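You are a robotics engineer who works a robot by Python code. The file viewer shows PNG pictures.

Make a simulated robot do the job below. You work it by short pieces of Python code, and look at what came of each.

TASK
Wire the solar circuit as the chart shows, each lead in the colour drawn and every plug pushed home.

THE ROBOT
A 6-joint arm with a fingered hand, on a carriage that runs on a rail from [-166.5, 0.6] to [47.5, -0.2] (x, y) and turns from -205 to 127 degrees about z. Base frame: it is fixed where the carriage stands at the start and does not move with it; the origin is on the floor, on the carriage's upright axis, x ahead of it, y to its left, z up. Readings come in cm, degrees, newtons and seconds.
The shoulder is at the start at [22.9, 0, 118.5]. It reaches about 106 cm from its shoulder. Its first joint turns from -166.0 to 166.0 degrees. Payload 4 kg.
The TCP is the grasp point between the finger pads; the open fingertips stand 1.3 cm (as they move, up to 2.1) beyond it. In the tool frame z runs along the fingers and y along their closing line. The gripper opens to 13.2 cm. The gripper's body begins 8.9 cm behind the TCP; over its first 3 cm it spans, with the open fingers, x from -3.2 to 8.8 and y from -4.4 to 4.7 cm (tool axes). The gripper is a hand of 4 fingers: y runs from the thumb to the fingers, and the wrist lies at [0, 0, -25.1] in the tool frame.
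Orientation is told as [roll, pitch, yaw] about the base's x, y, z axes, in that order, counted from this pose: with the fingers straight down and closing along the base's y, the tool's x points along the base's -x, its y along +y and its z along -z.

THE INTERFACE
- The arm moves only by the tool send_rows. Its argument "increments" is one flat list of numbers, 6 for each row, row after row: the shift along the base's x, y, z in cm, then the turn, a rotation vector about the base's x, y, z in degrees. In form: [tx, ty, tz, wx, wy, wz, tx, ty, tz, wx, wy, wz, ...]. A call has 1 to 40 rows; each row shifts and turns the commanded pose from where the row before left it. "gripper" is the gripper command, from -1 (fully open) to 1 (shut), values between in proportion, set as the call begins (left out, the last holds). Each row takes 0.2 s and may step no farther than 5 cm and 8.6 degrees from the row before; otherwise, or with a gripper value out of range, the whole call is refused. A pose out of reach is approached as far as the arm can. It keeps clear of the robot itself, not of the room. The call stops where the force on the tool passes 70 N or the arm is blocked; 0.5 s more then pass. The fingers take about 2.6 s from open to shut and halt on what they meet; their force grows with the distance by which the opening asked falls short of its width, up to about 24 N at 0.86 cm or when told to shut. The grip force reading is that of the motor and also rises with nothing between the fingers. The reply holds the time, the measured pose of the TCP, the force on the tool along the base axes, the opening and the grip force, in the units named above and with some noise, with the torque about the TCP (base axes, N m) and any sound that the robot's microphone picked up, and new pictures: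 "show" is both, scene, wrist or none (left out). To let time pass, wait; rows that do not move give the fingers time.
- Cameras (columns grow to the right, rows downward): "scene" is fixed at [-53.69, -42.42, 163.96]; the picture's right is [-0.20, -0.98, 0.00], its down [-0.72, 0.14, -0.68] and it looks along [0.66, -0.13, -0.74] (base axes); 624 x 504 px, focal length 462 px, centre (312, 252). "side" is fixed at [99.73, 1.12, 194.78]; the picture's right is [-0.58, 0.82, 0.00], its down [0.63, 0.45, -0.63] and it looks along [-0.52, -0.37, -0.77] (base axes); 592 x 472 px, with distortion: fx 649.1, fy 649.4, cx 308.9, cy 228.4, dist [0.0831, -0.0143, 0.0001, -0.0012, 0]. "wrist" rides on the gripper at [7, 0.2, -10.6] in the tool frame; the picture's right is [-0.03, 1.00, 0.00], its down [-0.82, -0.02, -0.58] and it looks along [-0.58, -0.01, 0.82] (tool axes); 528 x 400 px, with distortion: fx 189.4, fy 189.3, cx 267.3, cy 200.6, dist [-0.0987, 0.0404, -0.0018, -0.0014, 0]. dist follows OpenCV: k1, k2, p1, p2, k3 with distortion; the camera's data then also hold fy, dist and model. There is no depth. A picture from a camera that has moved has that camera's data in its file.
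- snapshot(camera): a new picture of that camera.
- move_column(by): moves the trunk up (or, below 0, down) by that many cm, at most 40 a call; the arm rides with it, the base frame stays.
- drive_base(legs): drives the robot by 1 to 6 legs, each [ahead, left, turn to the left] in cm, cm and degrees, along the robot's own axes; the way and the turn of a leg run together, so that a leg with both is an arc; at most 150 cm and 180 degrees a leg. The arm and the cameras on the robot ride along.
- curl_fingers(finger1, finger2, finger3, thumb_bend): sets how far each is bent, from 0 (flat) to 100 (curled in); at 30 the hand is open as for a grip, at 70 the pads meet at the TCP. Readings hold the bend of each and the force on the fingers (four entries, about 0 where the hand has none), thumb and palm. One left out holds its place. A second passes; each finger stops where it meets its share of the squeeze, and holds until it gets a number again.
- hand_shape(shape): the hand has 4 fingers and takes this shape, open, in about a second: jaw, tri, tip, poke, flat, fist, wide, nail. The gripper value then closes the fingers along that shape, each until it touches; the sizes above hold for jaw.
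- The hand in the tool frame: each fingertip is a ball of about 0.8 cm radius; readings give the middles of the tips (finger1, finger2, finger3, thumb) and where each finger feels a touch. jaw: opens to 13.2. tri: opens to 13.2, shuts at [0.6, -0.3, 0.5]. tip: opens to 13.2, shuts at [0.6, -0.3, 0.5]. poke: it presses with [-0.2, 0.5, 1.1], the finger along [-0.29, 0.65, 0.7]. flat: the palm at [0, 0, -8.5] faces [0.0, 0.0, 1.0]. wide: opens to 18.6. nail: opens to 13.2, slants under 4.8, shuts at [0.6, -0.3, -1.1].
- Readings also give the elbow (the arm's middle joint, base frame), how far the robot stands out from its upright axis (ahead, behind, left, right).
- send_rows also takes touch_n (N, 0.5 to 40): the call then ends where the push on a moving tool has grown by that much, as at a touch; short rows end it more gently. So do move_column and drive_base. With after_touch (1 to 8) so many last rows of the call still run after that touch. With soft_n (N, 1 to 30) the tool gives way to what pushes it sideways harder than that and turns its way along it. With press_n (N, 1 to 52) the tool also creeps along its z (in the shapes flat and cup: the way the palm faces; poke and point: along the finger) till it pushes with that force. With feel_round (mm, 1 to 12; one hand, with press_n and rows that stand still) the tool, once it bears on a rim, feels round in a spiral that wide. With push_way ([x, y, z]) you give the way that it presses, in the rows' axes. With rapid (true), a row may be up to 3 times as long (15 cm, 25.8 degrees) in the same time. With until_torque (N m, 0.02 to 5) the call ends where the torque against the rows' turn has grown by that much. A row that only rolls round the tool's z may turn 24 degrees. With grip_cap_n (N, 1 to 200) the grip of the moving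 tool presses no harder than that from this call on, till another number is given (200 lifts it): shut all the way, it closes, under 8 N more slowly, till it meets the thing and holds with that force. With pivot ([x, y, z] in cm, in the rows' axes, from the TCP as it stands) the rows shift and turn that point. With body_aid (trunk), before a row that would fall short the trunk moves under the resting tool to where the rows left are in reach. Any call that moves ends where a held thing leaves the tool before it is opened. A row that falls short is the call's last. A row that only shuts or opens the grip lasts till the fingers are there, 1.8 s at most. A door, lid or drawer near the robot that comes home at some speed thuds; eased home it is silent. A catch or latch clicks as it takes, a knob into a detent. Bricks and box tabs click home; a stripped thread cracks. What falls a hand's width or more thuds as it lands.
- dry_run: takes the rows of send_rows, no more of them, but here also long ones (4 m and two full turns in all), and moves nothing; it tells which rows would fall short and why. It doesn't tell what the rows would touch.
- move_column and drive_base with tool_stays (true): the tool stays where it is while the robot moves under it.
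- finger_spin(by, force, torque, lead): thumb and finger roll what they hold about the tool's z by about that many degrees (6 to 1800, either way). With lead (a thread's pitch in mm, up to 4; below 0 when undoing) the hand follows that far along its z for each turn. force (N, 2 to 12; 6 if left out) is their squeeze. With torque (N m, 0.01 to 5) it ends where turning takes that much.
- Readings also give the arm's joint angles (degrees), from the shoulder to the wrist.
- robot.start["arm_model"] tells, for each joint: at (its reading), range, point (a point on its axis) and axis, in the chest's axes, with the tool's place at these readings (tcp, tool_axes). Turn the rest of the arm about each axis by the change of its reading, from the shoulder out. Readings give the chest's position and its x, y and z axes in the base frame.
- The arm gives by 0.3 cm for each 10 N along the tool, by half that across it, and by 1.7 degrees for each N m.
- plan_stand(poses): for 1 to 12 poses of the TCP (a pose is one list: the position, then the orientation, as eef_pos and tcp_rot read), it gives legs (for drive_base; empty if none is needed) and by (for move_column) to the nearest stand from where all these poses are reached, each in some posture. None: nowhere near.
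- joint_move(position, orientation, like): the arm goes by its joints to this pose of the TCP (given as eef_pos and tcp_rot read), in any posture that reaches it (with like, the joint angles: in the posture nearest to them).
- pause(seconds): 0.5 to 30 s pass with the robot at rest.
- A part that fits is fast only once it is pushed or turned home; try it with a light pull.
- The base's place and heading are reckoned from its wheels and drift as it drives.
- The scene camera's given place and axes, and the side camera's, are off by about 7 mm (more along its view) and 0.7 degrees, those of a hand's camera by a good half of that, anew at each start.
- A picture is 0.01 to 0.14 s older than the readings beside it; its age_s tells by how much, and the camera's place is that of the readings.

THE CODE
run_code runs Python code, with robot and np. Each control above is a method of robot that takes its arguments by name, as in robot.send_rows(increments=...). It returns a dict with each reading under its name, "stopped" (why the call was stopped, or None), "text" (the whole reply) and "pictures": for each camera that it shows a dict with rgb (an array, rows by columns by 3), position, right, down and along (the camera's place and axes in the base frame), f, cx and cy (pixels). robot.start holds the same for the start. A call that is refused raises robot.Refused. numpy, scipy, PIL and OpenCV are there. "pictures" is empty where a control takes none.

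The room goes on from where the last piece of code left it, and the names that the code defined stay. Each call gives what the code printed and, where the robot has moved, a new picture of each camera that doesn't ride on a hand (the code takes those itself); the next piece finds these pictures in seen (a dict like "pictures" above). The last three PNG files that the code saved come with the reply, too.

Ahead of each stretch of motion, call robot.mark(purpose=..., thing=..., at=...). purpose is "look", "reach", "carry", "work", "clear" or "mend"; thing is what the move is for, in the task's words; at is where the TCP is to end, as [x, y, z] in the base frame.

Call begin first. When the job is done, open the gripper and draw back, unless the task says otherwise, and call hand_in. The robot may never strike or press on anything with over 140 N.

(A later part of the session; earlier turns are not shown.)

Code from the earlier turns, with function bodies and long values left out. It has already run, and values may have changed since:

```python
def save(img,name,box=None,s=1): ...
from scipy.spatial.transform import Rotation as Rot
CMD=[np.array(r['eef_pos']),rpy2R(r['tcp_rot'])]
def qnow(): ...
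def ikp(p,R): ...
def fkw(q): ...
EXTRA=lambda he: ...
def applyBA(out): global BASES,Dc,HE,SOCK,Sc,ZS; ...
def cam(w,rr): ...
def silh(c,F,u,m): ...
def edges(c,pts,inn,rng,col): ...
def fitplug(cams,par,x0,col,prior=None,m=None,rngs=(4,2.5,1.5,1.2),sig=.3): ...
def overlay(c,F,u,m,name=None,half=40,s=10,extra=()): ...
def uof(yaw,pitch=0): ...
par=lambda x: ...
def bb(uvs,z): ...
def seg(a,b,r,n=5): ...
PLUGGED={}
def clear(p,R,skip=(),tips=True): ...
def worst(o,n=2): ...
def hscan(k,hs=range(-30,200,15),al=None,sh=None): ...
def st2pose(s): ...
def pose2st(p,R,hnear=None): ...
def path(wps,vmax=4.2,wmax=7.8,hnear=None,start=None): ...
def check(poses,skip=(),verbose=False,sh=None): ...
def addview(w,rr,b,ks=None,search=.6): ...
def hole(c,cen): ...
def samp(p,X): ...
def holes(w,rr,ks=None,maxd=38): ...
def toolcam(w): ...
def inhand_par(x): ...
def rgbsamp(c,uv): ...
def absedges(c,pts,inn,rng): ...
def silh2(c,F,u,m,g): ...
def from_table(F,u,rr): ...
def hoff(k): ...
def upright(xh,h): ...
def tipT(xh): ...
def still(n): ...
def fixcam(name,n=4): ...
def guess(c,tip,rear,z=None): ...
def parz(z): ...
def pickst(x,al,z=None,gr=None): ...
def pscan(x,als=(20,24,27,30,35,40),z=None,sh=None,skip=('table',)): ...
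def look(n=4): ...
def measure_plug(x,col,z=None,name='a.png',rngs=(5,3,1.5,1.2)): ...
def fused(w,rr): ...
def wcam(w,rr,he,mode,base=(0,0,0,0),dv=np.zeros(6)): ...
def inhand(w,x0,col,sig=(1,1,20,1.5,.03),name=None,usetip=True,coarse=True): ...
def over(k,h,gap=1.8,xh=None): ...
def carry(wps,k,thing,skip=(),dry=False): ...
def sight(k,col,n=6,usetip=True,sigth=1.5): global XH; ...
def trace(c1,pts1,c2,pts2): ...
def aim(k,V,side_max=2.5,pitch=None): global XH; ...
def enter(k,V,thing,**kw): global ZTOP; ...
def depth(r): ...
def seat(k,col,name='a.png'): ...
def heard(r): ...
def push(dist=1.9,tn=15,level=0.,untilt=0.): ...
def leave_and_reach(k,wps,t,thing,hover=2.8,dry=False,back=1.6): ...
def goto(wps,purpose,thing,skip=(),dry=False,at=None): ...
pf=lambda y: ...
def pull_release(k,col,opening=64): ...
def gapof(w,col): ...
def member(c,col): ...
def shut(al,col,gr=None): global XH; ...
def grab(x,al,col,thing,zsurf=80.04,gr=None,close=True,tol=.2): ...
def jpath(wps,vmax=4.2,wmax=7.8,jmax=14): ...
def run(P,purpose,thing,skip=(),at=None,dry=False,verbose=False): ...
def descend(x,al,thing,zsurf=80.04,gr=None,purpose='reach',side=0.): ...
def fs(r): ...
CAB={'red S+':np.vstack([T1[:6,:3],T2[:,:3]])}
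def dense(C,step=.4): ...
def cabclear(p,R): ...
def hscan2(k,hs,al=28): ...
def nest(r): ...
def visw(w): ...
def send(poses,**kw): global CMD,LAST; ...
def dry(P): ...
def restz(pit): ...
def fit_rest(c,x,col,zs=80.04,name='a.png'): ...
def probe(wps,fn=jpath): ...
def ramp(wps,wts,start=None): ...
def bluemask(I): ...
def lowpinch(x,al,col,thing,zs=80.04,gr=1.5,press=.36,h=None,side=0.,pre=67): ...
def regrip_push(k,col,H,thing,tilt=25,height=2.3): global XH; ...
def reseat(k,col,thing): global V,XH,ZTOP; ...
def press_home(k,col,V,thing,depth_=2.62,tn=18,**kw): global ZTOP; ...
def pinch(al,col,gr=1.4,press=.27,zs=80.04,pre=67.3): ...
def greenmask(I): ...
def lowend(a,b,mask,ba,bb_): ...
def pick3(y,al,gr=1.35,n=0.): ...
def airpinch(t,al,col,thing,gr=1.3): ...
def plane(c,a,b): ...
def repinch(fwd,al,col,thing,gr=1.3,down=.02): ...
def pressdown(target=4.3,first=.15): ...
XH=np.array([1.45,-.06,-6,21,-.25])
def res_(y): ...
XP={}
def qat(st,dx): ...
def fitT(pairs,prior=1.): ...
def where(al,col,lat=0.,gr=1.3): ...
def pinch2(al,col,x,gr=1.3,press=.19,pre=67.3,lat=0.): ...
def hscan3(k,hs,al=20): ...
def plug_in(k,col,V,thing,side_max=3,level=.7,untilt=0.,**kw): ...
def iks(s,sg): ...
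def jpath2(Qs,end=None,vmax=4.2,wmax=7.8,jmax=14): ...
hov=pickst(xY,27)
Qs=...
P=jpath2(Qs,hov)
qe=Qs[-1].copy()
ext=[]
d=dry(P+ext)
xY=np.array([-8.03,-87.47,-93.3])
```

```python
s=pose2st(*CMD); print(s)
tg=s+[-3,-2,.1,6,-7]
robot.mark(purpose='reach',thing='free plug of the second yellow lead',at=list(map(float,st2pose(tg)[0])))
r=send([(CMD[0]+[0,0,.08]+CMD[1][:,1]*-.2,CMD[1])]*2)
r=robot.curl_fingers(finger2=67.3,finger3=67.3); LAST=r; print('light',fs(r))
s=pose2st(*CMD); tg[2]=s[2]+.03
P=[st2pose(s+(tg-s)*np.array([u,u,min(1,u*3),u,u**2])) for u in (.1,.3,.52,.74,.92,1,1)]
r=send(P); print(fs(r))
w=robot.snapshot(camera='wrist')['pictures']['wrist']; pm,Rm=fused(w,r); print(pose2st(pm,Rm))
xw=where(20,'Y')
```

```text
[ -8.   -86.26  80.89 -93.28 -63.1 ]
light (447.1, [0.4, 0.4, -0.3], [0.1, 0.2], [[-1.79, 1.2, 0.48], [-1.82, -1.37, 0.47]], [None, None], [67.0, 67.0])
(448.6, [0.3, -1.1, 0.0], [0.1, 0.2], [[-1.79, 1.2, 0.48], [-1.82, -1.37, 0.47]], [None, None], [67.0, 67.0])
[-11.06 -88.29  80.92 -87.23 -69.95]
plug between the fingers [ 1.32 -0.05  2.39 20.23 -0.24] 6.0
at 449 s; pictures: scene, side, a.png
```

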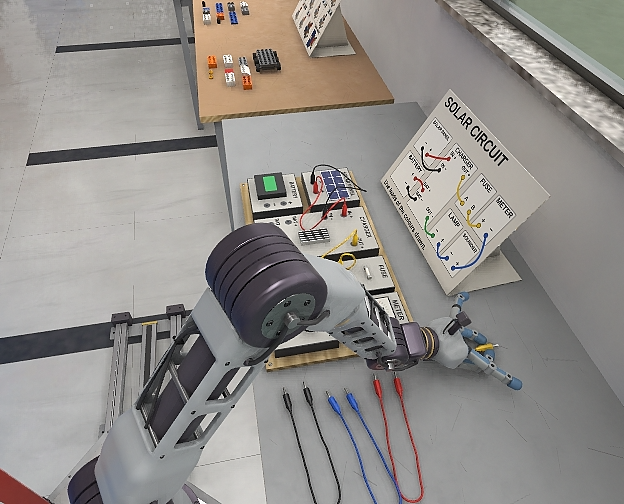

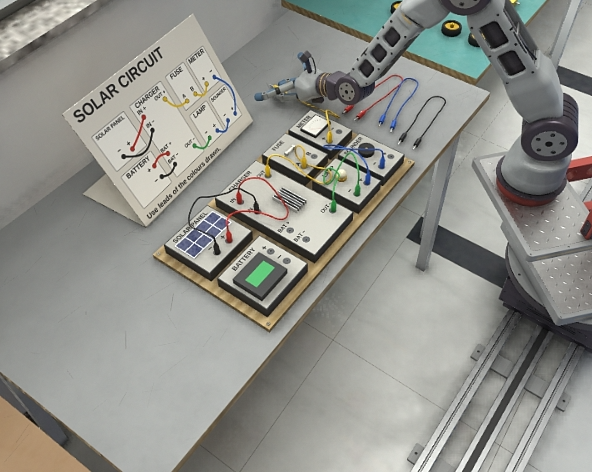

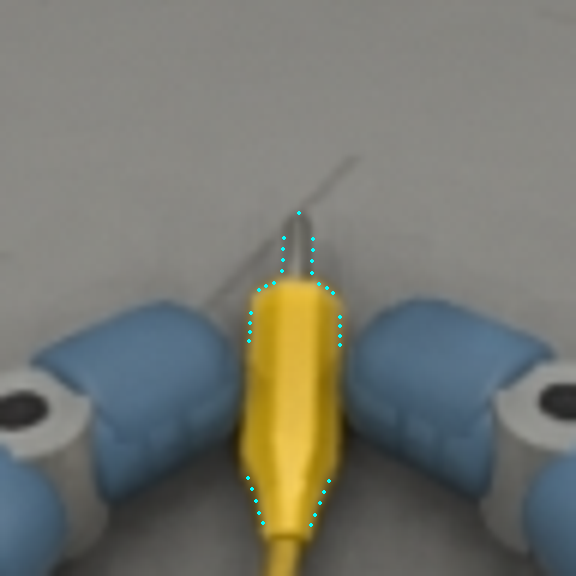

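```python
c0=[CMD[0].copy(),CMD[1].copy()]; d=.28
r=send([(c0[0]-[0,0,d*i/2],c0[1]) for i in (1,2,2,2)]); f=r['mean force'][2]; print('pressed',r['mean force'],fs(r))
if f<2.6:
    r=send([(CMD[0]-[0,0,float(np.clip((4.2-f)/30,.05,.13))],CMD[1])]*3); print('pressed',r['mean force'],fs(r))
XH[3]=20; ok=shut(20,'Y',1.3); print(fs(LAST),nest(LAST))
# plan the carry
XH[4]=-.22
for h in (110,115,120,125):
    e=over('FB',h,1.5); print(h,e,iks(e,1).round(),worst(clear(*st2pose(e-[0,0,3.1,0,0]),('modules','table','board')),3))
print(qnow())
```

```text
pressed [0.16, 0.55, 2.83] (450.0, [1.2, 1.2, 3.9], [2.7, 2.0], [[-1.76, 1.34, 0.57], [-1.8, -1.26, 0.59]], [[-2.26, 0.96, 1.22], [-2.22, -0.9, 1.1]], [67.0, 67.0])
[0.1, 7.5, 7.3, 0.0, 0.0, 0.1] [[-1.81, 1.18, 0.39], [-1.75, -1.21, 0.59]] [None, [-1.93, 0.66, 0.78], [-1.92, -0.61, 0.66], None]
in hand [ 1.38  0.    2.63 19.89 -0.26] 9.9
(450.9, [0.1, -0.5, 2.3], [7.5, 7.3], [[-1.81, 1.18, 0.39], [-1.75, -1.21, 0.59]], [[-1.93, 0.66, 0.78], [-1.92, -0.61, 0.66]], [68.0, 68.0]) (-0.46, 2.39)
110 [  7.31 -62.93  88.7  110.    19.89] [  4.  12. 111. -13.  40. -55.] [('plug M+', -0.1), ('plug FA', 0.8), ('lamp', 2.1)]
115 [  7.3  -62.94  88.7  115.    19.89] [  5.  12. 112. -11.  38. -63.] [('plug M+', -0.0), ('plug FA', 1.1), ('lamp', 1.6)]
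120 [  7.29 -62.96  88.7  120.    19.89] [  6.  11. 112.  -7.  38. -72.] [('plug M+', 0.2), ('meter', 1.1), ('lamp', 1.2)]
125 [  7.28 -62.98  88.7  125.    19.89] [  7.  11. 112.  -4.  37. -80.] [('meter', 0.3), ('plug M+', 0.5), ('lamp', 0.6)]
[ 28.1  32.1 119.4  25.6 -43.5  77.5]
at 451 s; pictures: scene, side, a.png
```

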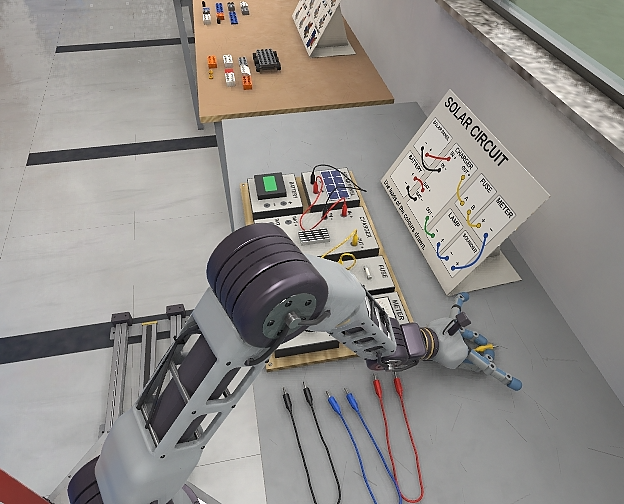

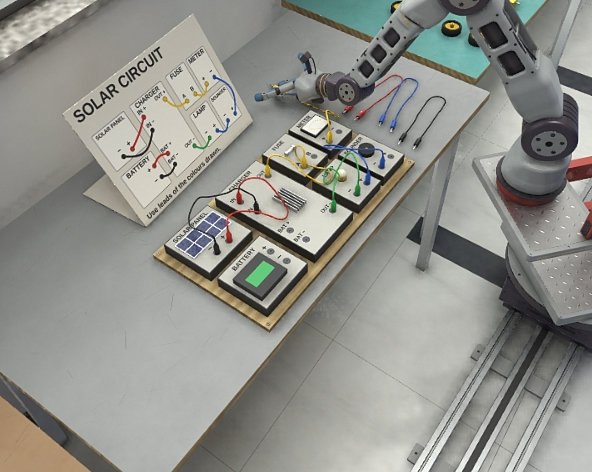

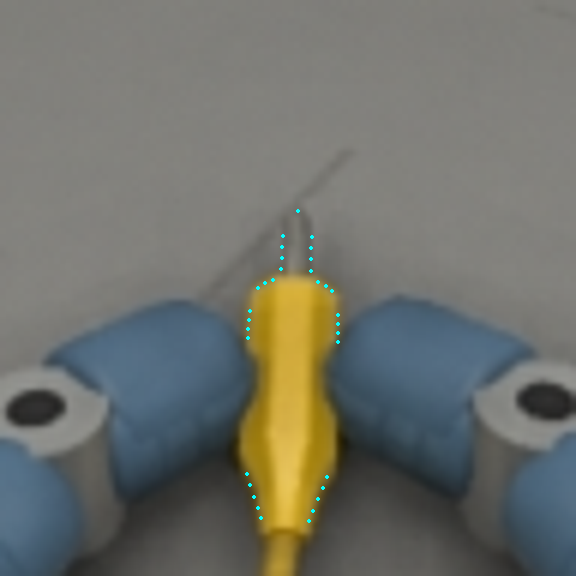

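```python
e=over('FB',122,1.5); s=pose2st(*CMD)
Qs=[iks(s,-1),iks([-10.5,-87,84.5,-83,-65],-1),iks([-6,-80,92.5,-50,-36],1),iks([-1,-73,96.5,8,-6],1),iks([4.5,-67,96,72,13],1),iks([7.2,-63.3,92.3,116,19.5],1),iks(e,1)]
print(np.round(Qs))
P=jpath2(Qs,e); check(P,skip=('table','FB'),verbose=True)
print([ (min(v[0] for k,v in cabclear(*p).items() if k!='y2')) for p in P])
print(len(P),dry(P))
```

```text
[[ 28.  32. 119.  26. -44.  77.]
 [ 29.  25. 119.  24. -31.  75.]
 [ 32.  17. 101.  27.  31.  48.]
 [ 21.  25.  76.   6.  77.  18.]
 [  6.  17.  90. -12.  67. -25.]
 [  5.  10. 108.  -8.  44. -67.]
 [  6.  11. 112.  -6.  37. -75.]]
[-10.71 -87.92  82.83 -85.38 -68.35] [ 28  29 119  25 -38  77] [('modules', 2.7), ('chart', 3.5)]
[-10.45 -86.36  84.31 -81.9  -62.2 ] [ 29  24 119  24 -27  74] [('modules', 4.3), ('chart', 5.0)]
[-10.1  -84.91  84.47 -78.31 -55.41] [ 30  22 117  24 -16  71] [('modules', 4.6), ('board', 5.8)]
[ -9.43 -83.71  85.54 -73.45 -49.42] [ 31  20 115  25  -4  66] [('modules', 5.0), ('board', 6.3)]
[ -8.53 -82.68  87.35 -67.48 -44.52] [ 32  18 111  25   7  61] [('modules', 5.8), ('meter', 7.5)]
[ -7.51 -81.7   89.53 -60.78 -40.68] [ 32  17 107  26  17  55] [('modules', 7.1), ('meter', 8.3)]
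[ -6.51 -80.63  91.62 -53.75 -37.56] [ 32  17 103  26  27  50] [('modules', 8.8), ('meter', 9.3)]
[ -5.54 -79.42  93.11 -46.68 -34.58] [32 17 99 26 35 46] [('meter', 10.1), ('modules', 10.2)]
[ -4.57 -78.26  94.11 -39.67 -31.48] [32 17 96 25 43 42] [('meter', 10.7), ('modules', 11.3)]
[ -3.73 -77.17  94.83 -32.77 -28.16] [31 18 92 24 50 39] [('plug M+', 10.6), ('meter', 11.3)]
[ -3.05 -76.16  95.36 -26.   -24.61] [30 19 89 21 56 36] [('plug M+', 10.1), ('chart', 11.1)]
[ -2.55 -75.24  95.76 -19.35 -20.84] [29 21 85 19 62 33] [('plug M+', 9.7), ('chart', 10.4)]
[ -2.17 -74.44  96.06 -12.8  -16.93] [27 22 82 16 67 30] [('plug M+', 9.4), ('chart', 10.2)]
[ -1.86 -73.79  96.3   -6.26 -13.01] [25 24 79 12 72 27] [('plug M+', 9.2), ('chart', 10.3)]
[ -1.53 -73.31  96.45   0.4   -9.31] [23 25 77  9 76 23] [('plug M+', 9.0), ('chart', 10.6)]
[ -1.05 -73.02  96.5    7.35  -6.23] [22 25 76  6 77 19] [('plug M+', 8.7), ('chart', 11.2)]
[ -0.41 -72.7   96.48  14.49  -3.63] [20 25 76  3 77 14] [('plug M+', 8.4), ('chart', 12.1)]
[  0.31 -72.16  96.48  21.68  -0.88] [18 24 77  1 76 10] [('plug M+', 8.2), ('sounder', 12.8)]
[  1.07 -71.5   96.51  28.94   1.9 ] [16 24 78 -2 75  5] [('plug M+', 8.2), ('sounder', 12.3)]
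[  1.83 -70.75  96.55  36.26   4.61] [13 23 80 -5 74  1] [('plug M+', 8.2), ('sounder', 12.0)]
[  2.55 -69.96  96.57  43.64   7.13] [11 22 82 -7 73 -4] [('plug M+', 8.4), ('sounder', 11.8)]
[  3.23 -69.15  96.56  51.08   9.37] [10 21 84 -9 72 -9] [('plug M+', 8.5), ('plug O+', 10.4)]
[  3.82 -68.33  96.48  58.56  11.21] [  8  19  86 -11  70 -14] [('plug M+', 8.7), ('plug O+', 9.1)]
[  4.28 -67.55  96.28  66.11  12.5 ] [  7  18  88 -12  68 -20] [('plug O+', 8.2), ('plug M+', 8.8)]
[  4.54 -66.85  95.91  73.72  13.08] [  6  17  91 -12  66 -27] [('plug O+', 7.9), ('plug FA', 7.9)]
[  4.85 -66.22  95.74  81.38  13.67] [  6  15  94 -12  63 -34] [('plug FA', 7.4), ('plug O+', 8.4)]
[  5.29 -65.61  95.63  88.98  14.66] [  6  14  96 -12  60 -41] [('plug FA', 7.4), ('plug M+', 8.3)]
[  5.8  -65.    95.34  96.55  15.98] [  6  12  99 -11  56 -48] [('plug FA', 7.6), ('plug M+', 8.0)]
[  6.36 -64.38  94.67 104.11  17.45] [  5  11 102 -10  52 -55] [('plug M+', 7.2), ('plug FA', 7.4)]
[  6.92 -63.71  93.39 111.67  18.85] [  5  10 106  -9  47 -63] [('plug M+', 5.9), ('plug FA', 6.3)]
[  7.31 -63.1   90.77 119.11  19.74] [  6  10 110  -7  41 -71] [('plug M+', 3.9), ('plug FA', 4.2)]
[  7.28 -62.97  88.7  122.    19.89] [  6  11 112  -6  37 -75] [('plug M+', 2.2), ('lamp', 2.7)]
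rows 32 margin 28.0 max step 11.0 min|J5| 4.0 end [  6  11 112  -6  37 -75] [('plug M+', 2.2), ('modules', 2.7), ('lamp', 2.7)]
[10.9, 13.9, 16.1, 17.0, 16.1, 14.8, 13.9, 13.2, 12.6, 11.9, 11.6, 11.5, 11.8, 12.2, 12.0, 11.7, 11.3, 11.0, 10.8, 10.7, 10.7, 9.9, 8.3, 7.0, 6.2, 6.3, 6.7, 6.1, 5.2, 4.1, 2.5, 2.2]
32 ['every row is in reach']
at 451 s; pictures: scene, side
```

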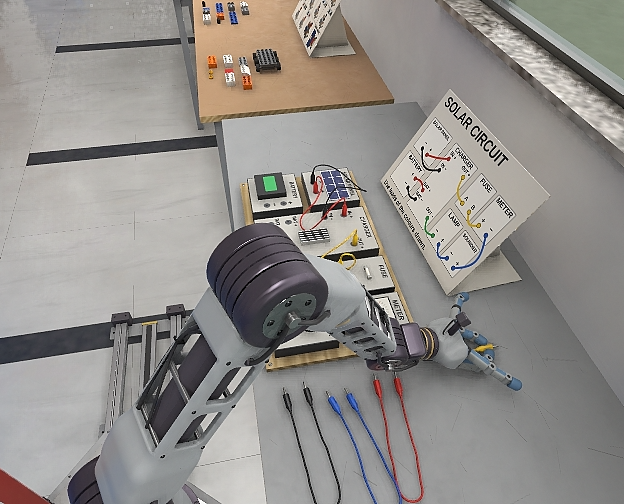

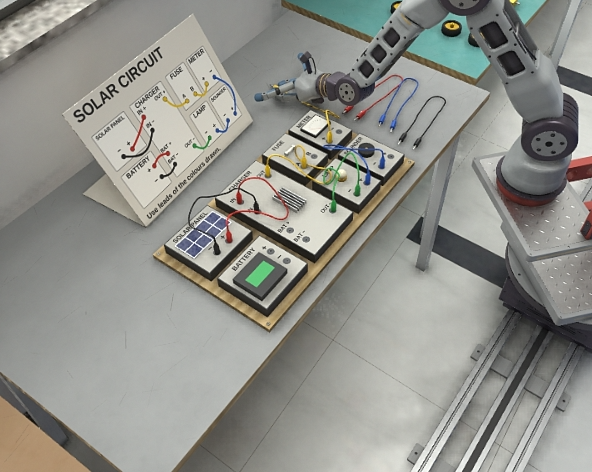

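```python
if run(P,'carry','second yellow lead: plug to FUSE B',skip=('table','FB')):
    print(nest(LAST)); V=sight('FB','Y',n=2,sigth=2.5)
```

```text
rows 32 margin 28.0 max step 11.0 min|J5| 4.0 end [  6  11 112  -6  37 -75] [('plug M+', 2.2), ('modules', 2.7), ('lamp', 2.7)]
{'time': 457.7, 'stopped': None, 'contact_force': [-0.4, 0.6, -0.2], 'grip_force': 6.3, 'joint angles': [6.4, 10.8, 0.0, 112.6, -6.1, 37.1, -74.9]}
(-0.19, 2.39)
in hand [ 1.38  0.    2.63 19.89 -0.22] -> [ 1.37  0.01  2.3  21.88 -0.23] 5.7 disc (array([-0.05,  0.08,  0.  ]), 0.01, 0.817)
hole [-0.05  0.09  0.  ] 0.82 before [[-0.06, 0.12, 0.95, 36.31], [-0.08, 0.1, 0.81, 17.92]]
at 458 s; pictures: scene, side, a.png, b.png
```

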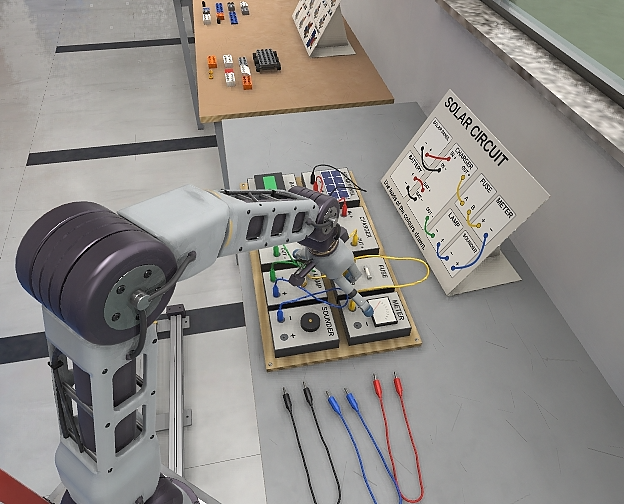

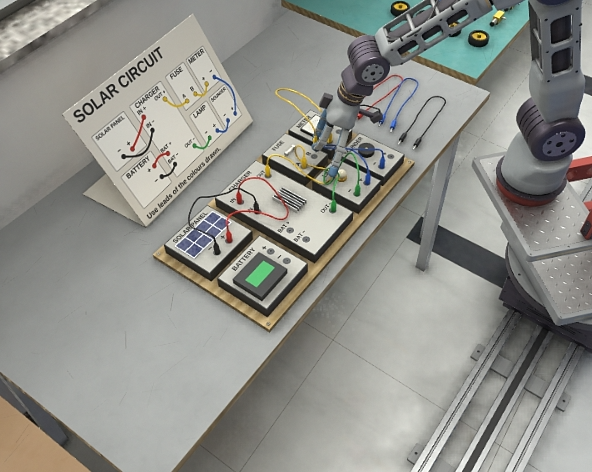

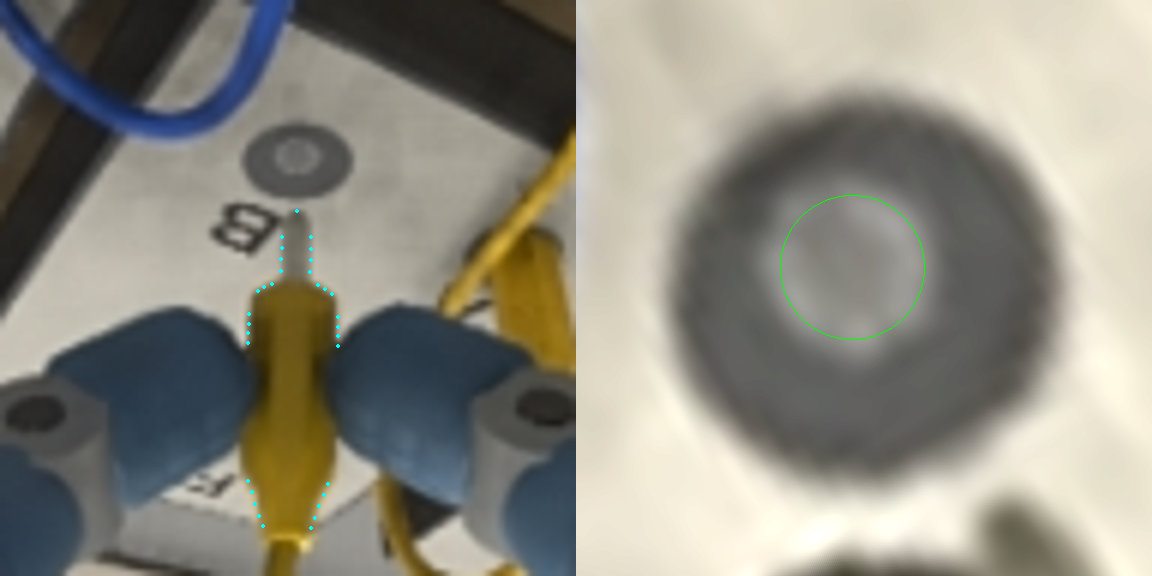

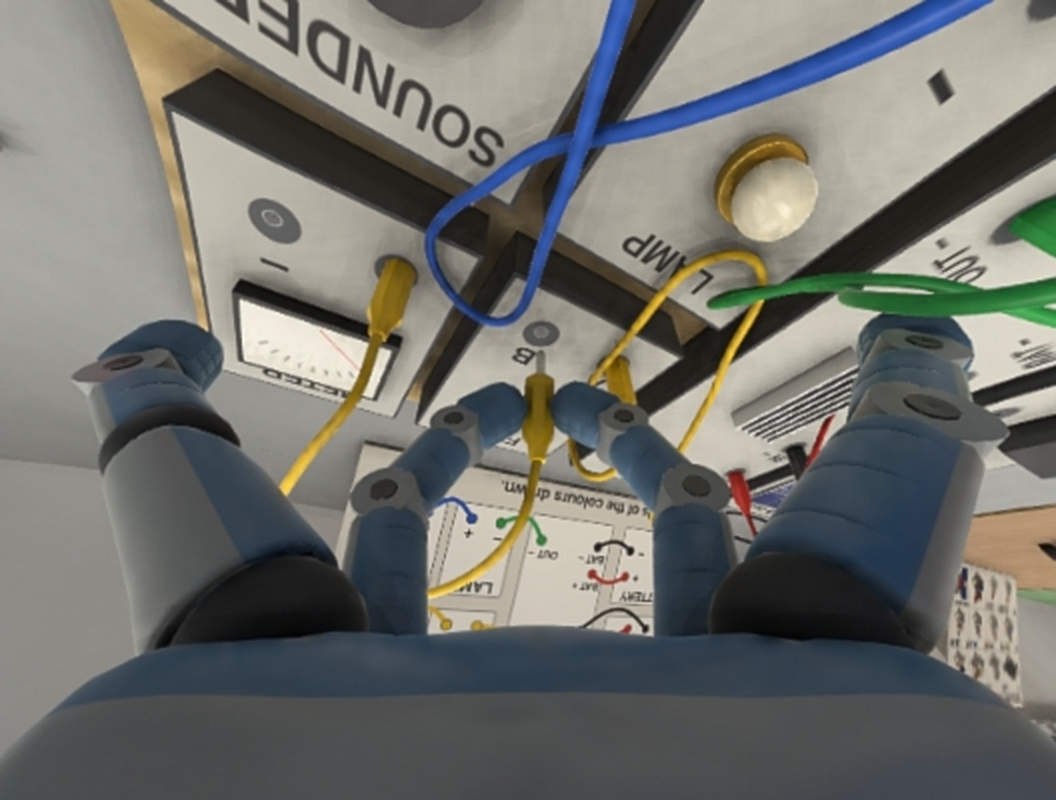

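```python
ok=plug_in('FB','Y',V,'second yellow lead: plug into FUSE B'); print(ok,PLUGGED)
```

```text
shift [ 0.22 -0.09 -1.48] turn [-2.86  0.98  0.04]
depth 0.65 stopped True F [0.0, 0.0, -0.9] fingers [0.0, 6.8, 6.7, 0.0, 0.0, 0.1] []
(460.7, [0.0, 0.0, -0.9], [6.8, 6.7], [[-1.81, 1.18, 0.39], [-1.75, -1.21, 0.59]], [[-1.79, 0.66, 0.48], [-1.97, -0.69, 0.54]], [68.0, 68.0])
depth 1.81 stopped False F [-1.0, 1.9, 13.0] fingers [0.0, 10.2, 9.9, 0.1, 0.1, 0.0] ['heard: snap']
None
(462.6, [-1.0, 1.9, 13.0], [10.2, 9.9], [[-1.77, 1.1, 0.46], [-1.75, -1.21, 0.59]], [[-1.74, 0.59, 0.58], [-1.76, -0.56, 0.5]], [69.0, 69.0])
in hand [ 1.12 -0.01  0.46 22.6  -0.22] body front [-0.05  0.08  0.03]
pull [-0.12, 0.94, -1.8] []
pull [-0.44, 1.04, -4.52] []
in hand [ 1.44  0.    0.54 21.98 -0.23] body front [-0.05  0.05 -0.01]
released [0.1, 0.1, 0.0, 0.0, 0.0, 0.0]
True {'S+': 'R', 'IN+': 'R', 'S-': 'K', 'FA': 'Y', 'O+': 'Y', 'N-': 'B', 'L+': 'B', 'O-': 'G', 'L-': 'G', 'IN-': 'K', 'M+': 'Y', 'FB': 'Y'}
at 466 s; pictures: scene, side, a.png
```

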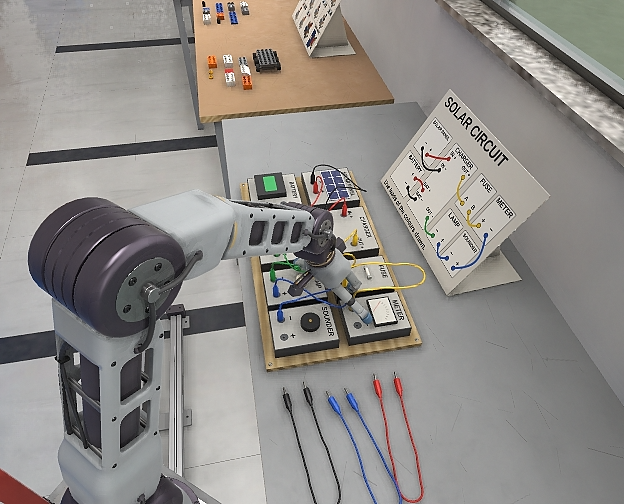

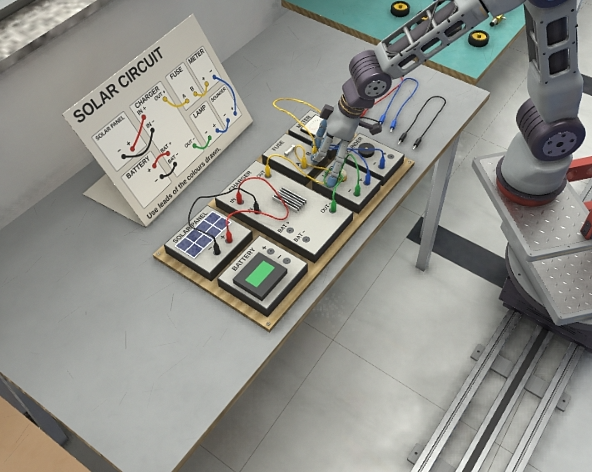

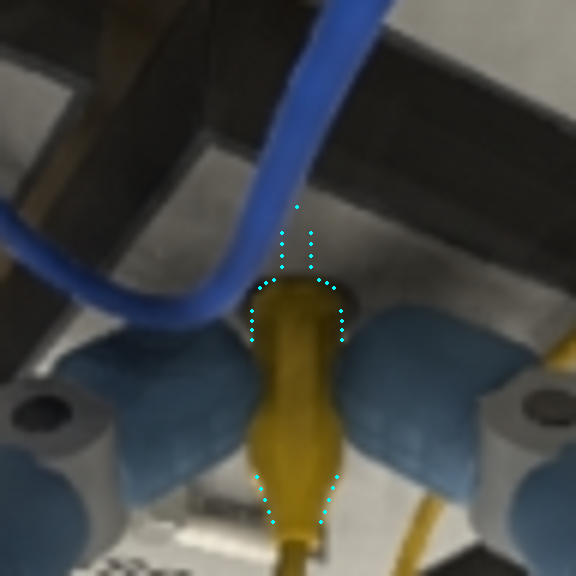

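```python
sc=fixcam('scene'); sd=fixcam('side')
for nm,col in (('B1','B'),('B2','B'),('R1','R'),('R2','R'),('K1','K'),('K2','K')):
    x,s=fitplug([sc],par,XP[nm],col); print(nm,XP[nm],x,round(s.cost,1))
save(sc['rgb'],'a.png',(250,270,470,504),4); save(sd['rgb'],'b.png',(250,50,470,220),5)
pscan(XP['B2'],als=(20,27))
hscan3('M-',(-45,-35,-25,-15,0,15,25,35,45,60,125,150))
hscan3('N+',(-45,-35,-25,-15,0,15,25,35,45,60,90,125,150))
print(pose2st(*CMD),qnow())
```

```text
B1 [-15.64 -54.79  17.99] [-15.64 -54.79  17.82] 5.4
B2 [-15.67 -58.31  14.42] [-15.68 -58.31  14.41] 3.8
R1 [-13.94 -64.21  -3.12] [-13.97 -64.2   -2.77] 2.0
R2 [-14.32 -68.25  -5.44] [-14.33 -68.24  -5.1 ] 2.6
K1 [-13.32 -46.63   6.89] [-13.36 -46.63   6.72] 6.8
K2 [-12.91 -50.64   5.83] [-12.94 -50.66   5.33] 8.1
20 [[62, 30, 123, 57, 83, -67], [62, 30, 123, -123, -83, 113]] [('board', 6.8), ('modules', 7.7), ('meter', 9.6)]
27 [[61, 26, 124, 55, 78, -63], [61, 26, 124, -125, -78, 117]] [('board', 6.4), ('modules', 7.2), ('meter', 9.2)]
M- -45 (array([31, 87, 82, 80]), 33) [('plug M+', 0.7), ('meter', 0.8)] {'blue': 1.0, 'yellow': 2.5, 'y2': -0.8} view 2.0
M- -35 (array([30, 88, 81, 73]), 34) [('meter', 0.6), ('plug M+', 1.4)] {'blue': 0.4, 'yellow': 3.3, 'y2': -1.2} view 1.8
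M- -25 (array([29, 90, 79, 66]), 36) [('meter', 0.4), ('plug M+', 2.1)] {'blue': -0.2, 'yellow': 4.6, 'y2': -1.0} view 1.5
M- -15 (array([28, 92, 77, 58]), 38) [('meter', 0.4), ('sounder', 1.6)] {'blue': -1.0, 'yellow': 3.1, 'y2': -0.9} view 0.8
M- 0 (array([26, 96, 73, 47]), 42) [('sounder', -0.3), ('meter', 0.4)] {'blue': 0.0, 'yellow': 2.4, 'y2': -0.7} view 0.3
M- 15 (array([ 23, 100,  68,  36]), 47) [('sounder', -0.3), ('meter', 0.5)] {'blue': 1.9, 'yellow': 4.0, 'y2': -0.5} view 1.2
M- 25 (array([ 21, 103,  64,  29]), 44) [('sounder', -0.0), ('meter', 0.6)] {'blue': 3.1, 'yellow': 4.7, 'y2': -0.5} view 1.8
M- 35 (array([ 19, 107,  60,  21]), 40) [('meter', 0.8), ('fuse', 1.2)] {'blue': 4.0, 'yellow': 3.4, 'y2': -0.6} view 2.4
M- 45 (array([ 17, 110,  56,  13]), 37) [('fuse', 0.6), ('plug M+', 0.7)] {'blue': 2.7, 'yellow': 2.0, 'y2': -0.4} view 3.0
M- 60 (array([ 14, 114,  49,   0]), 33) [('plug FB', -1.2), ('plug M+', -0.4)] {'blue': 2.0, 'yellow': 1.3, 'y2': -0.5} view 3.8
M- 125 (array([  6, 125,  29, -96]), 22) [('sounder', 1.1), ('plug M+', 1.3)] {'blue': -0.1, 'yellow': 7.0, 'y2': 1.3} view 5.3
M- 150 (array([   8,  122,   35, -140]), 25) [('sounder', -0.3), ('meter', 0.7)] {'blue': 2.9, 'yellow': 11.1, 'y2': 0.1} view 5.3
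N+ -45 (array([ 17, 110,  73,  89]), 37) [('plug N-', 0.7), ('plug L+', 0.8)] {'blue': 1.2, 'yellow': 7.7, 'y2': 7.0} view 1.7
N+ -35 (array([ 16, 110,  73,  83]), 37) [('sounder', 1.2), ('plug N-', 1.4)] {'blue': 1.9, 'yellow': 7.2, 'y2': 5.9} view 0.9
N+ -25 (array([ 16, 111,  72,  76]), 36) [('sounder', 0.8), ('plug N-', 2.1)] {'blue': 2.5, 'yellow': 7.5, 'y2': 4.7} view 0.3
N+ -15 (array([ 15, 112,  71,  69]), 35) [('sounder', 0.5), ('plug N-', 2.6)] {'blue': 2.4, 'yellow': 8.3, 'y2': 4.0} view 0.2
N+ 0 (array([ 14, 114,  69,  60]), 33) [('sounder', 0.5), ('plug L+', 2.8)] {'blue': 0.1, 'yellow': 7.8, 'y2': 4.2} view 0.3
N+ 15 (array([ 11, 117,  65,  50]), 30) [('sounder', 0.5), ('plug N-', 2.6)] {'blue': -1.0, 'yellow': 5.8, 'y2': 6.0} view 1.1
N+ 25 (array([ 10, 120,  63,  43]), 27) [('sounder', 0.7), ('plug N-', 2.1)] {'blue': -0.8, 'yellow': 4.6, 'y2': 7.7} view 1.8
N+ 35 (array([  8, 122,  60,  36]), 25) [('sounder', 0.9), ('lamp', 1.3)] {'blue': -0.9, 'yellow': 4.3, 'y2': 9.5} view 2.4
N+ 45 (array([  6, 125,  57,  28]), 22) [('lamp', 0.6), ('plug N-', 0.7)] {'blue': -0.8, 'yellow': 4.7, 'y2': 11.4} view 3.0
N+ 60 (array([  2, 129,  51,  17]), 18) [('plug L+', -1.2), ('plug N-', -0.4)] {'blue': -1.0, 'yellow': 6.7, 'y2': 12.7} view 3.8
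N+ 90 (array([ -4, 136,  40, -13]), 11) [('plug N-', -0.6), ('plug L+', 2.6)] {'blue': -0.0, 'yellow': 11.8, 'y2': 14.5} view 4.8
N+ 125 (array([ -9, 141,  29, -71]), 6) [('plug N-', 1.3), ('sounder', 2.3)] {'blue': 1.9, 'yellow': 14.5, 'y2': 14.2} view 5.4
N+ 150 (array([  -9,  141,   30, -124]), 6) [('sounder', 1.5), ('plug N-', 2.3)] {'blue': 3.1, 'yellow': 15.0, 'y2': 10.8} view 5.4
[  7.48 -62.83  85.78 122.03  22.  ] [  5.6  12.4 115.9 -10.2  30.6 -70.5]
at 466 s; pictures: a.png, b.png
```

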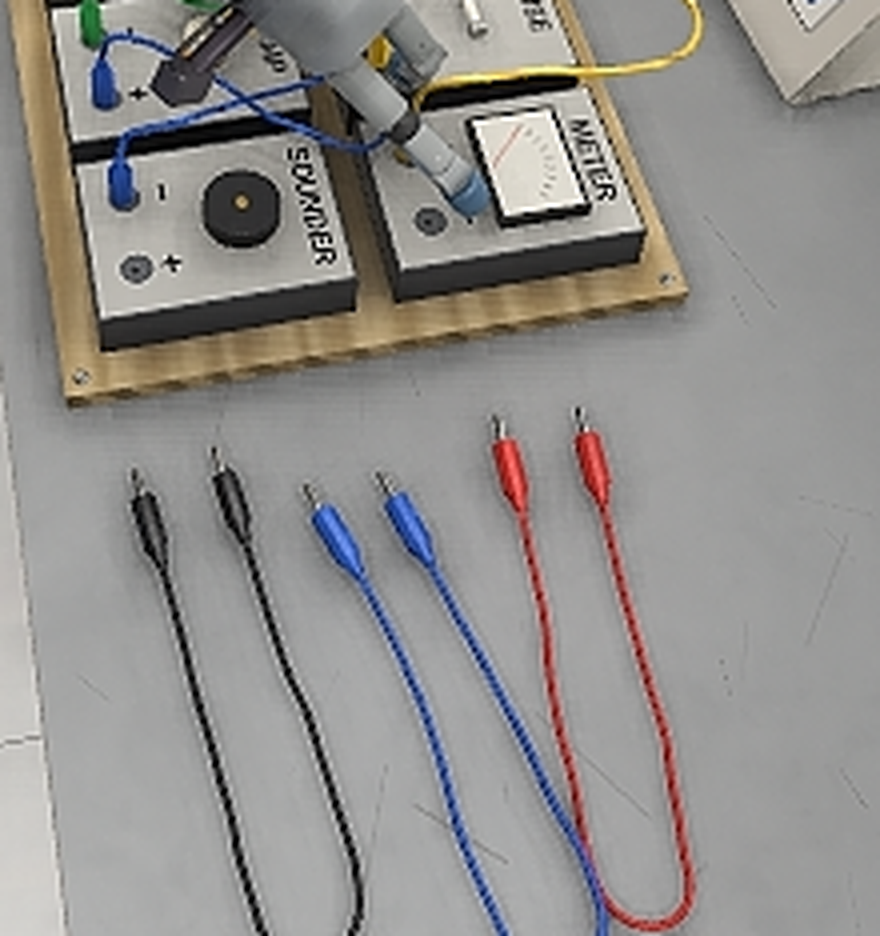

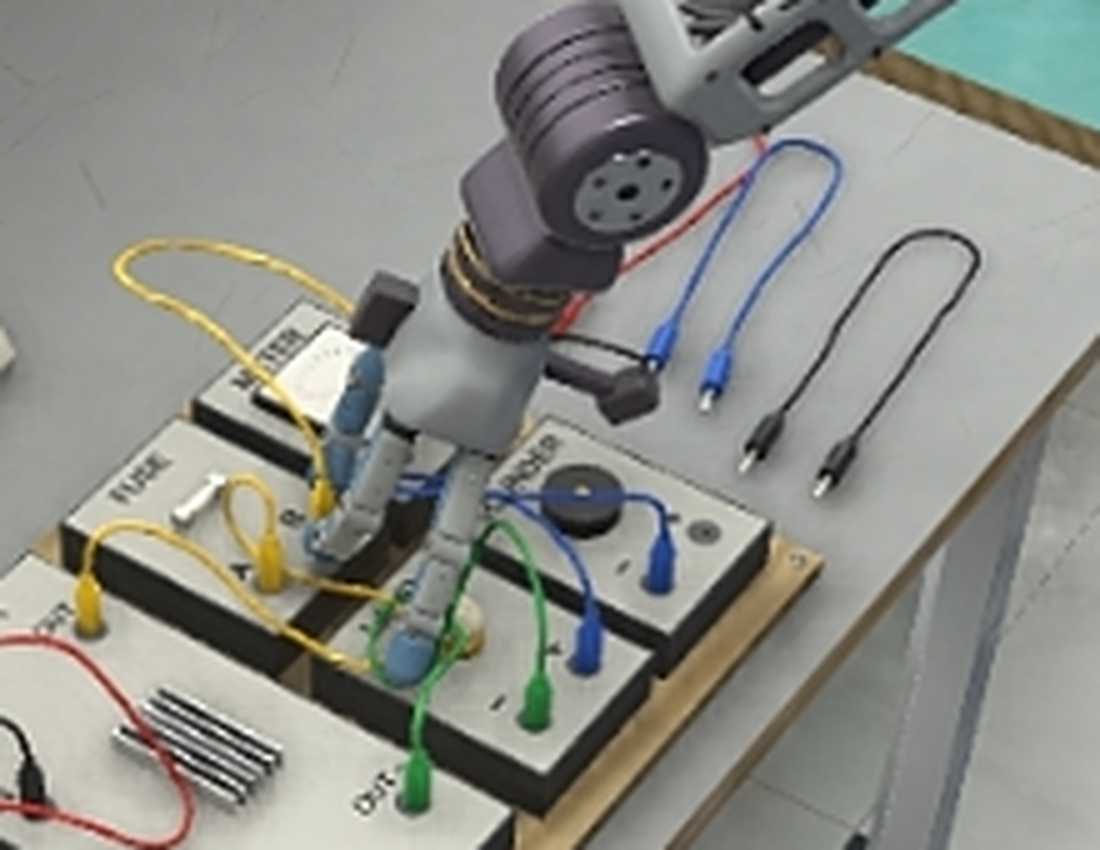

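```python
s=pose2st(*CMD); hov=pickst(XP['B2'],30,gr=2.3); hov[2]+=3.5
u=uof(s[3]); 
Qs=[ikp(*CMD),iks([*(s[:3]+u*1.3+[0,0,2.9]),122,21],1),iks([4.5,-61,95,105,12],1),iks([-6,-59,95.5,62,-15],1),iks([-15.5,-58.7,90,27,-48],1),iks(hov,1)]
print(np.round(Qs))
P=jpath2(Qs,hov); check(P,skip=('FB',),verbose=True)
print([ (min(v[0] for k,v in cabclear(*p).items() if k!='y2')) for p in P]); print(len(P),dry(P))
```

```text
[[  5.  13. 116. -10.  30. -70.]
 [  5.   9. 115.  -7.  35. -73.]
 [  5.   8. 104.  -7.  58. -58.]
 [ 23.   9. 101.  12.  79. -39.]
 [ 52.  14. 114.  41.  82. -47.]
 [ 61.  21. 123.  52.  80. -58.]]
[  7.15 -62.2   87.67 122.22  21.84] [  5  10 116  -8  33 -72] [('plug M+', 1.1), ('lamp', 2.0)]
[  6.   -61.44  90.57 118.14  17.71] [  5   9 112  -7  43 -70] [('plug M+', 3.2), ('lamp', 3.9)]
[  5.41 -61.49  93.36 111.2   14.93] [  5   8 107  -7  51 -64] [('plug M+', 5.9), ('lamp', 6.9)]
[  4.37 -60.9   95.02 104.53  11.65] [  5   8 104  -7  58 -58] [('plug M+', 7.8), ('plug L-', 8.5)]
[  2.67 -59.97  95.17  98.33   7.59] [  6   8 103  -6  63 -53] [('plug M+', 8.6), ('lamp', 8.6)]
[  0.97 -59.41  95.23  91.92   3.84] [  8   8 102  -4  67 -50] [('lamp', 8.8), ('plug L-', 9.3)]
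[ -0.66 -59.03  95.27  85.48   0.15] [ 10   9 102  -1  71 -46] [('plug M+', 8.8), ('lamp', 9.1)]
[ -2.2  -58.77  95.31  79.08  -3.61] [ 13   9 101   2  73 -44] [('plug M+', 8.5), ('plug FA', 9.5)]
[ -3.64 -58.65  95.37  72.77  -7.5 ] [ 16   9 101   5  76 -41] [('plug M+', 8.4), ('plug FA', 9.7)]
[ -4.99 -58.72  95.44  66.59 -11.61] [ 20   9 101   9  78 -40] [('plug M+', 8.6), ('plug FA', 10.2)]
[ -6.32 -59.12  95.48  60.68 -16.07] [ 24  10 101  13  79 -39] [('plug M+', 8.8), ('plug FA', 11.2)]
[ -7.94 -59.35  94.98  55.07 -21.04] [ 28  10 102  18  80 -40] [('plug M+', 8.1), ('meter', 12.0)]
[ -9.66 -59.31  94.11  49.61 -26.24] [ 33  11 104  22  81 -40] [('plug M+', 7.7), ('meter', 11.4)]
[-11.31 -59.14  93.13  44.22 -31.52] [ 38  11 106  27  82 -42] [('plug M+', 7.7), ('meter', 10.7)]
[-12.81 -58.92  92.12  38.84 -36.79] [ 42  12 108  31  82 -43] [('plug M+', 8.4), ('meter', 9.8)]
[-14.15 -58.74  91.13  33.44 -42.  ] [ 47  13 111  35  82 -44] [('meter', 9.3), ('plug M+', 9.6)]
[-15.31 -58.69  90.17  27.97 -47.12] [ 51  14 114  40  82 -46] [('meter', 9.4), ('modules', 9.4)]
[-16.35 -58.82  88.59  22.61 -52.34] [ 55  16 117  45  82 -49] [('modules', 9.0), ('table', 9.2)]
[-17.38 -58.92  85.81  17.28 -57.59] [ 59  19 121  50  81 -55] [('table', 6.3), ('modules', 8.6)]
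[-17.89 -58.89  84.34  14.42 -60.  ] [ 61  21 123  52  80 -58] [('table', 4.7), ('modules', 8.9)]
rows 20 margin 24.0 max step 10.0 min|J5| 33.0 end [ 61  21 123  52  80 -58] [('plug M+', 1.1), ('lamp', 2.0), ('meter', 2.7)]
[1.2, 3.4, 5.8, 7.2, 7.1, 7.2, 7.6, 8.2, 9.0, 9.7, 10.5, 11.0, 11.6, 12.4, 12.9, 13.8, 14.9, 16.1, 17.1, 17.9]
20 ['every row is in reach']
at 466 s; pictures: scene, side
```

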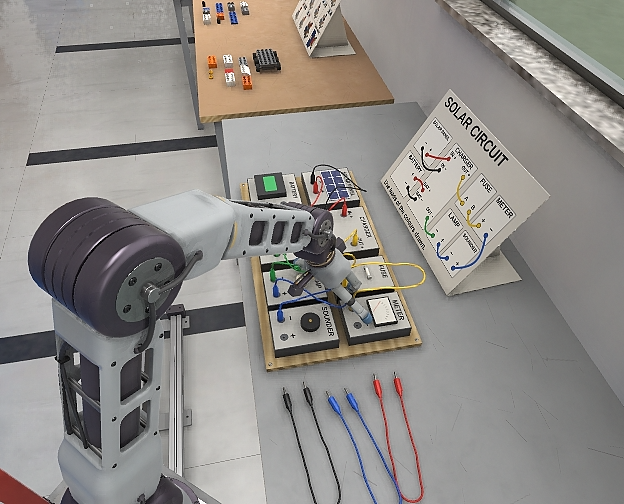

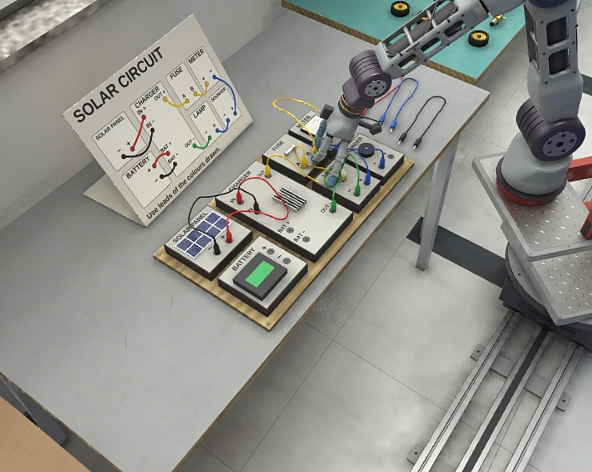

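```python
if run(P,'reach','second blue lead: outer plug',skip=('FB',),at=st2pose(pickst(XP['B2'],20))[0]):
    xB=measure_plug(XP['B2'],'B'); xB1=measure_plug(XP['B1'],'B',name='b.png'); w,c=look(); out=fit_rest(c,xB,'B',name='b.png'); save(w['rgb'],'c.png',None,2)
```

```text
rows 20 margin 24.0 max step 10.0 min|J5| 33.0 end [ 61  21 123  52  80 -58] [('plug M+', 1.1), ('lamp', 2.0), ('meter', 2.7)]
{'time': 470.2, 'stopped': None, 'contact_force': [0.6, 0.3, -1.8], 'grip_force': 0.0, 'joint angles': [61.5, 21.2, 0.0, 122.7, 52.4, 79.8, -57.9]}
plug [-15.69 -58.31  14.17] cost 3.5
plug [-15.67 -54.74  17.81] cost 5.9
[(np.float64(3.3), 0, [-15.68, -58.3, 14.25]), (np.float64(4.6), -4, [-15.71, -58.31, 14.18]), (np.float64(6.8), -8, [-15.74, -58.32, 14.21]), (np.float64(10.4), -12, [-15.77, -58.32, 14.21]), (np.float64(15.9), -16, [-15.81, -58.34, 14.12])]
at 470 s; pictures: scene, side, a.png, b.png, c.png
```

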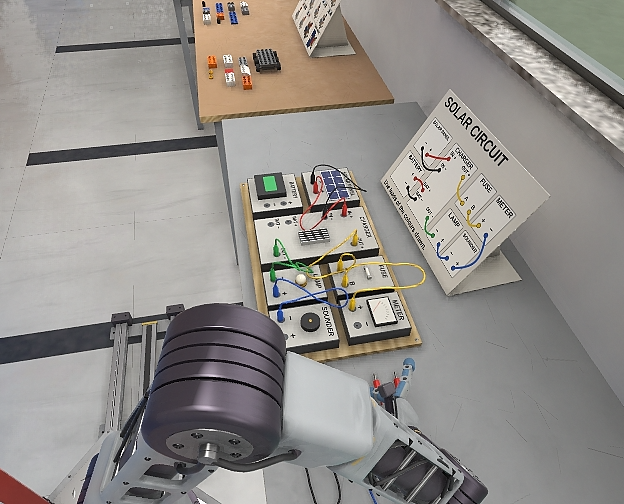

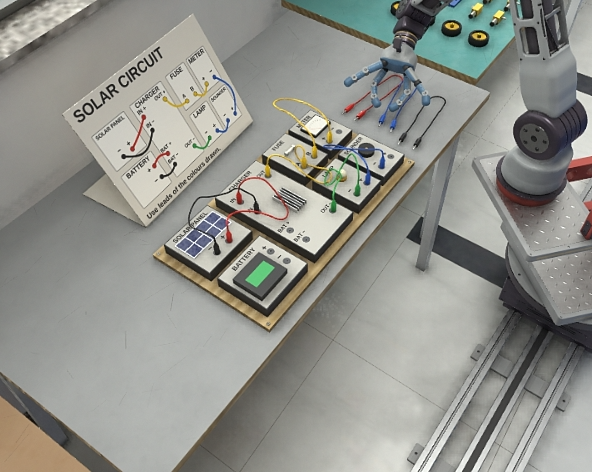

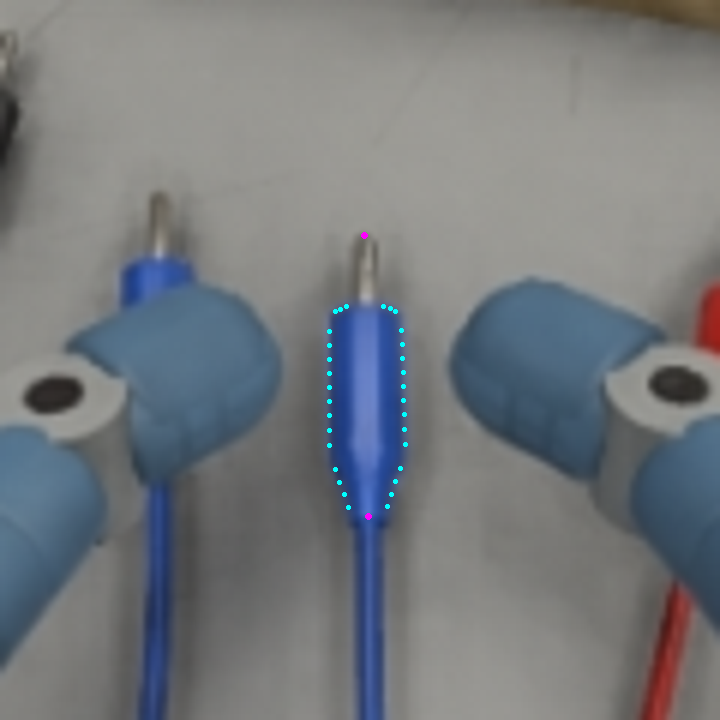

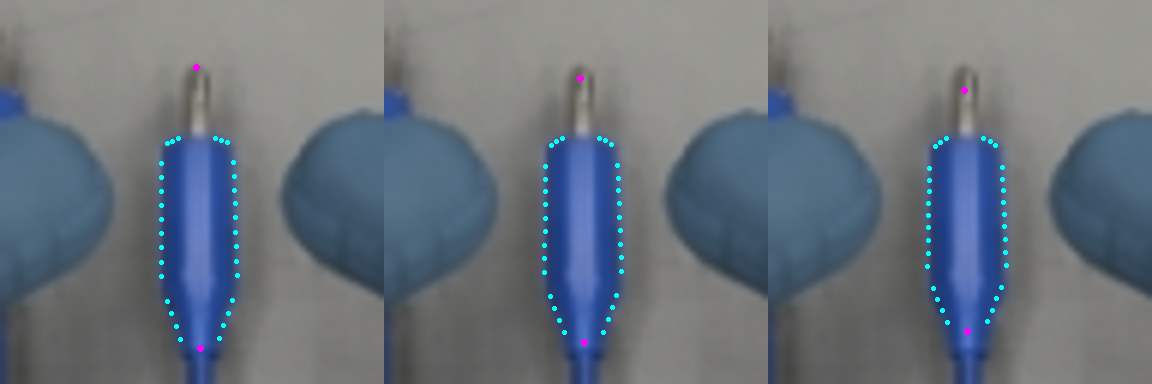

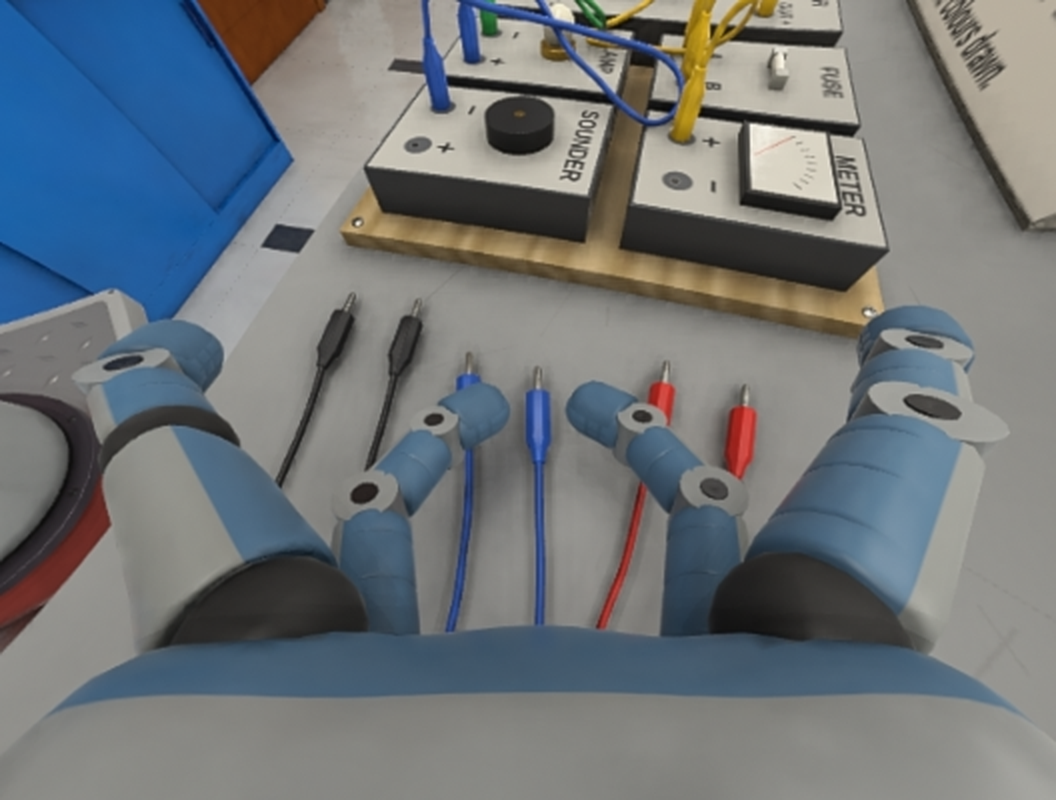

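```python
xB=np.array([-15.68,-58.3,14.2])
t=pickst(xB,30,80.04,2.3); p,R=st2pose(t); p=p+[0,0,.2]
w=robot.snapshot(camera='wrist')['pictures']['wrist']; pf_,Rf=fused(w,LAST); p=CMD[0]+p-pf_; R=R@Rf.T@CMD[1]; ey=R[:,1].copy(); ey[2]=0
s=pose2st(p,R); ex=uof(s[3])
W=[(.15,0,2.2,0),(.25,0,1.1,0),(.3,0,.4,0),(.38,0,.05,0),(.7,.1,0,-1),(1.0,.25,-.02,-2),(1.15,.35,-.03,-3),(1.15,.35,-.03,-3)]
P=[st2pose(s+np.r_[ey*a_+ex*b_+[0,0,z_],0,dt]) for a_,b_,z_,dt in W]
r=send(P,touch_n=3); print(r['stopped'],fs(r))
w,c=look(2); pm,Rm=w['fz']; print(pose2st(pm,Rm))
xw=where(27,'B',lat=-.35,gr=1.95)
xB2=measure_plug(xB+np.r_[ey[:2]*.8,0],'B',name='b.png'); save(w['rgb'],'c.png',(150,130,390,330),4)
```

```text
None (472.5, [-0.3, -0.1, -0.1], [0.0, 0.0], [[-1.85, 1.78, 0.53], [-1.72, -1.78, 0.55]], [None, None], [64.0, 64.0])
[-17.13 -59.83  81.02  14.21 -62.76]
plug between the fingers [ 1.86 -0.46  2.65 26.92 -0.25] 6.7
plug [-15.34 -58.98  11.9 ] cost 4.3
at 473 s; pictures: scene, side, a.png, b.png, c.png
```

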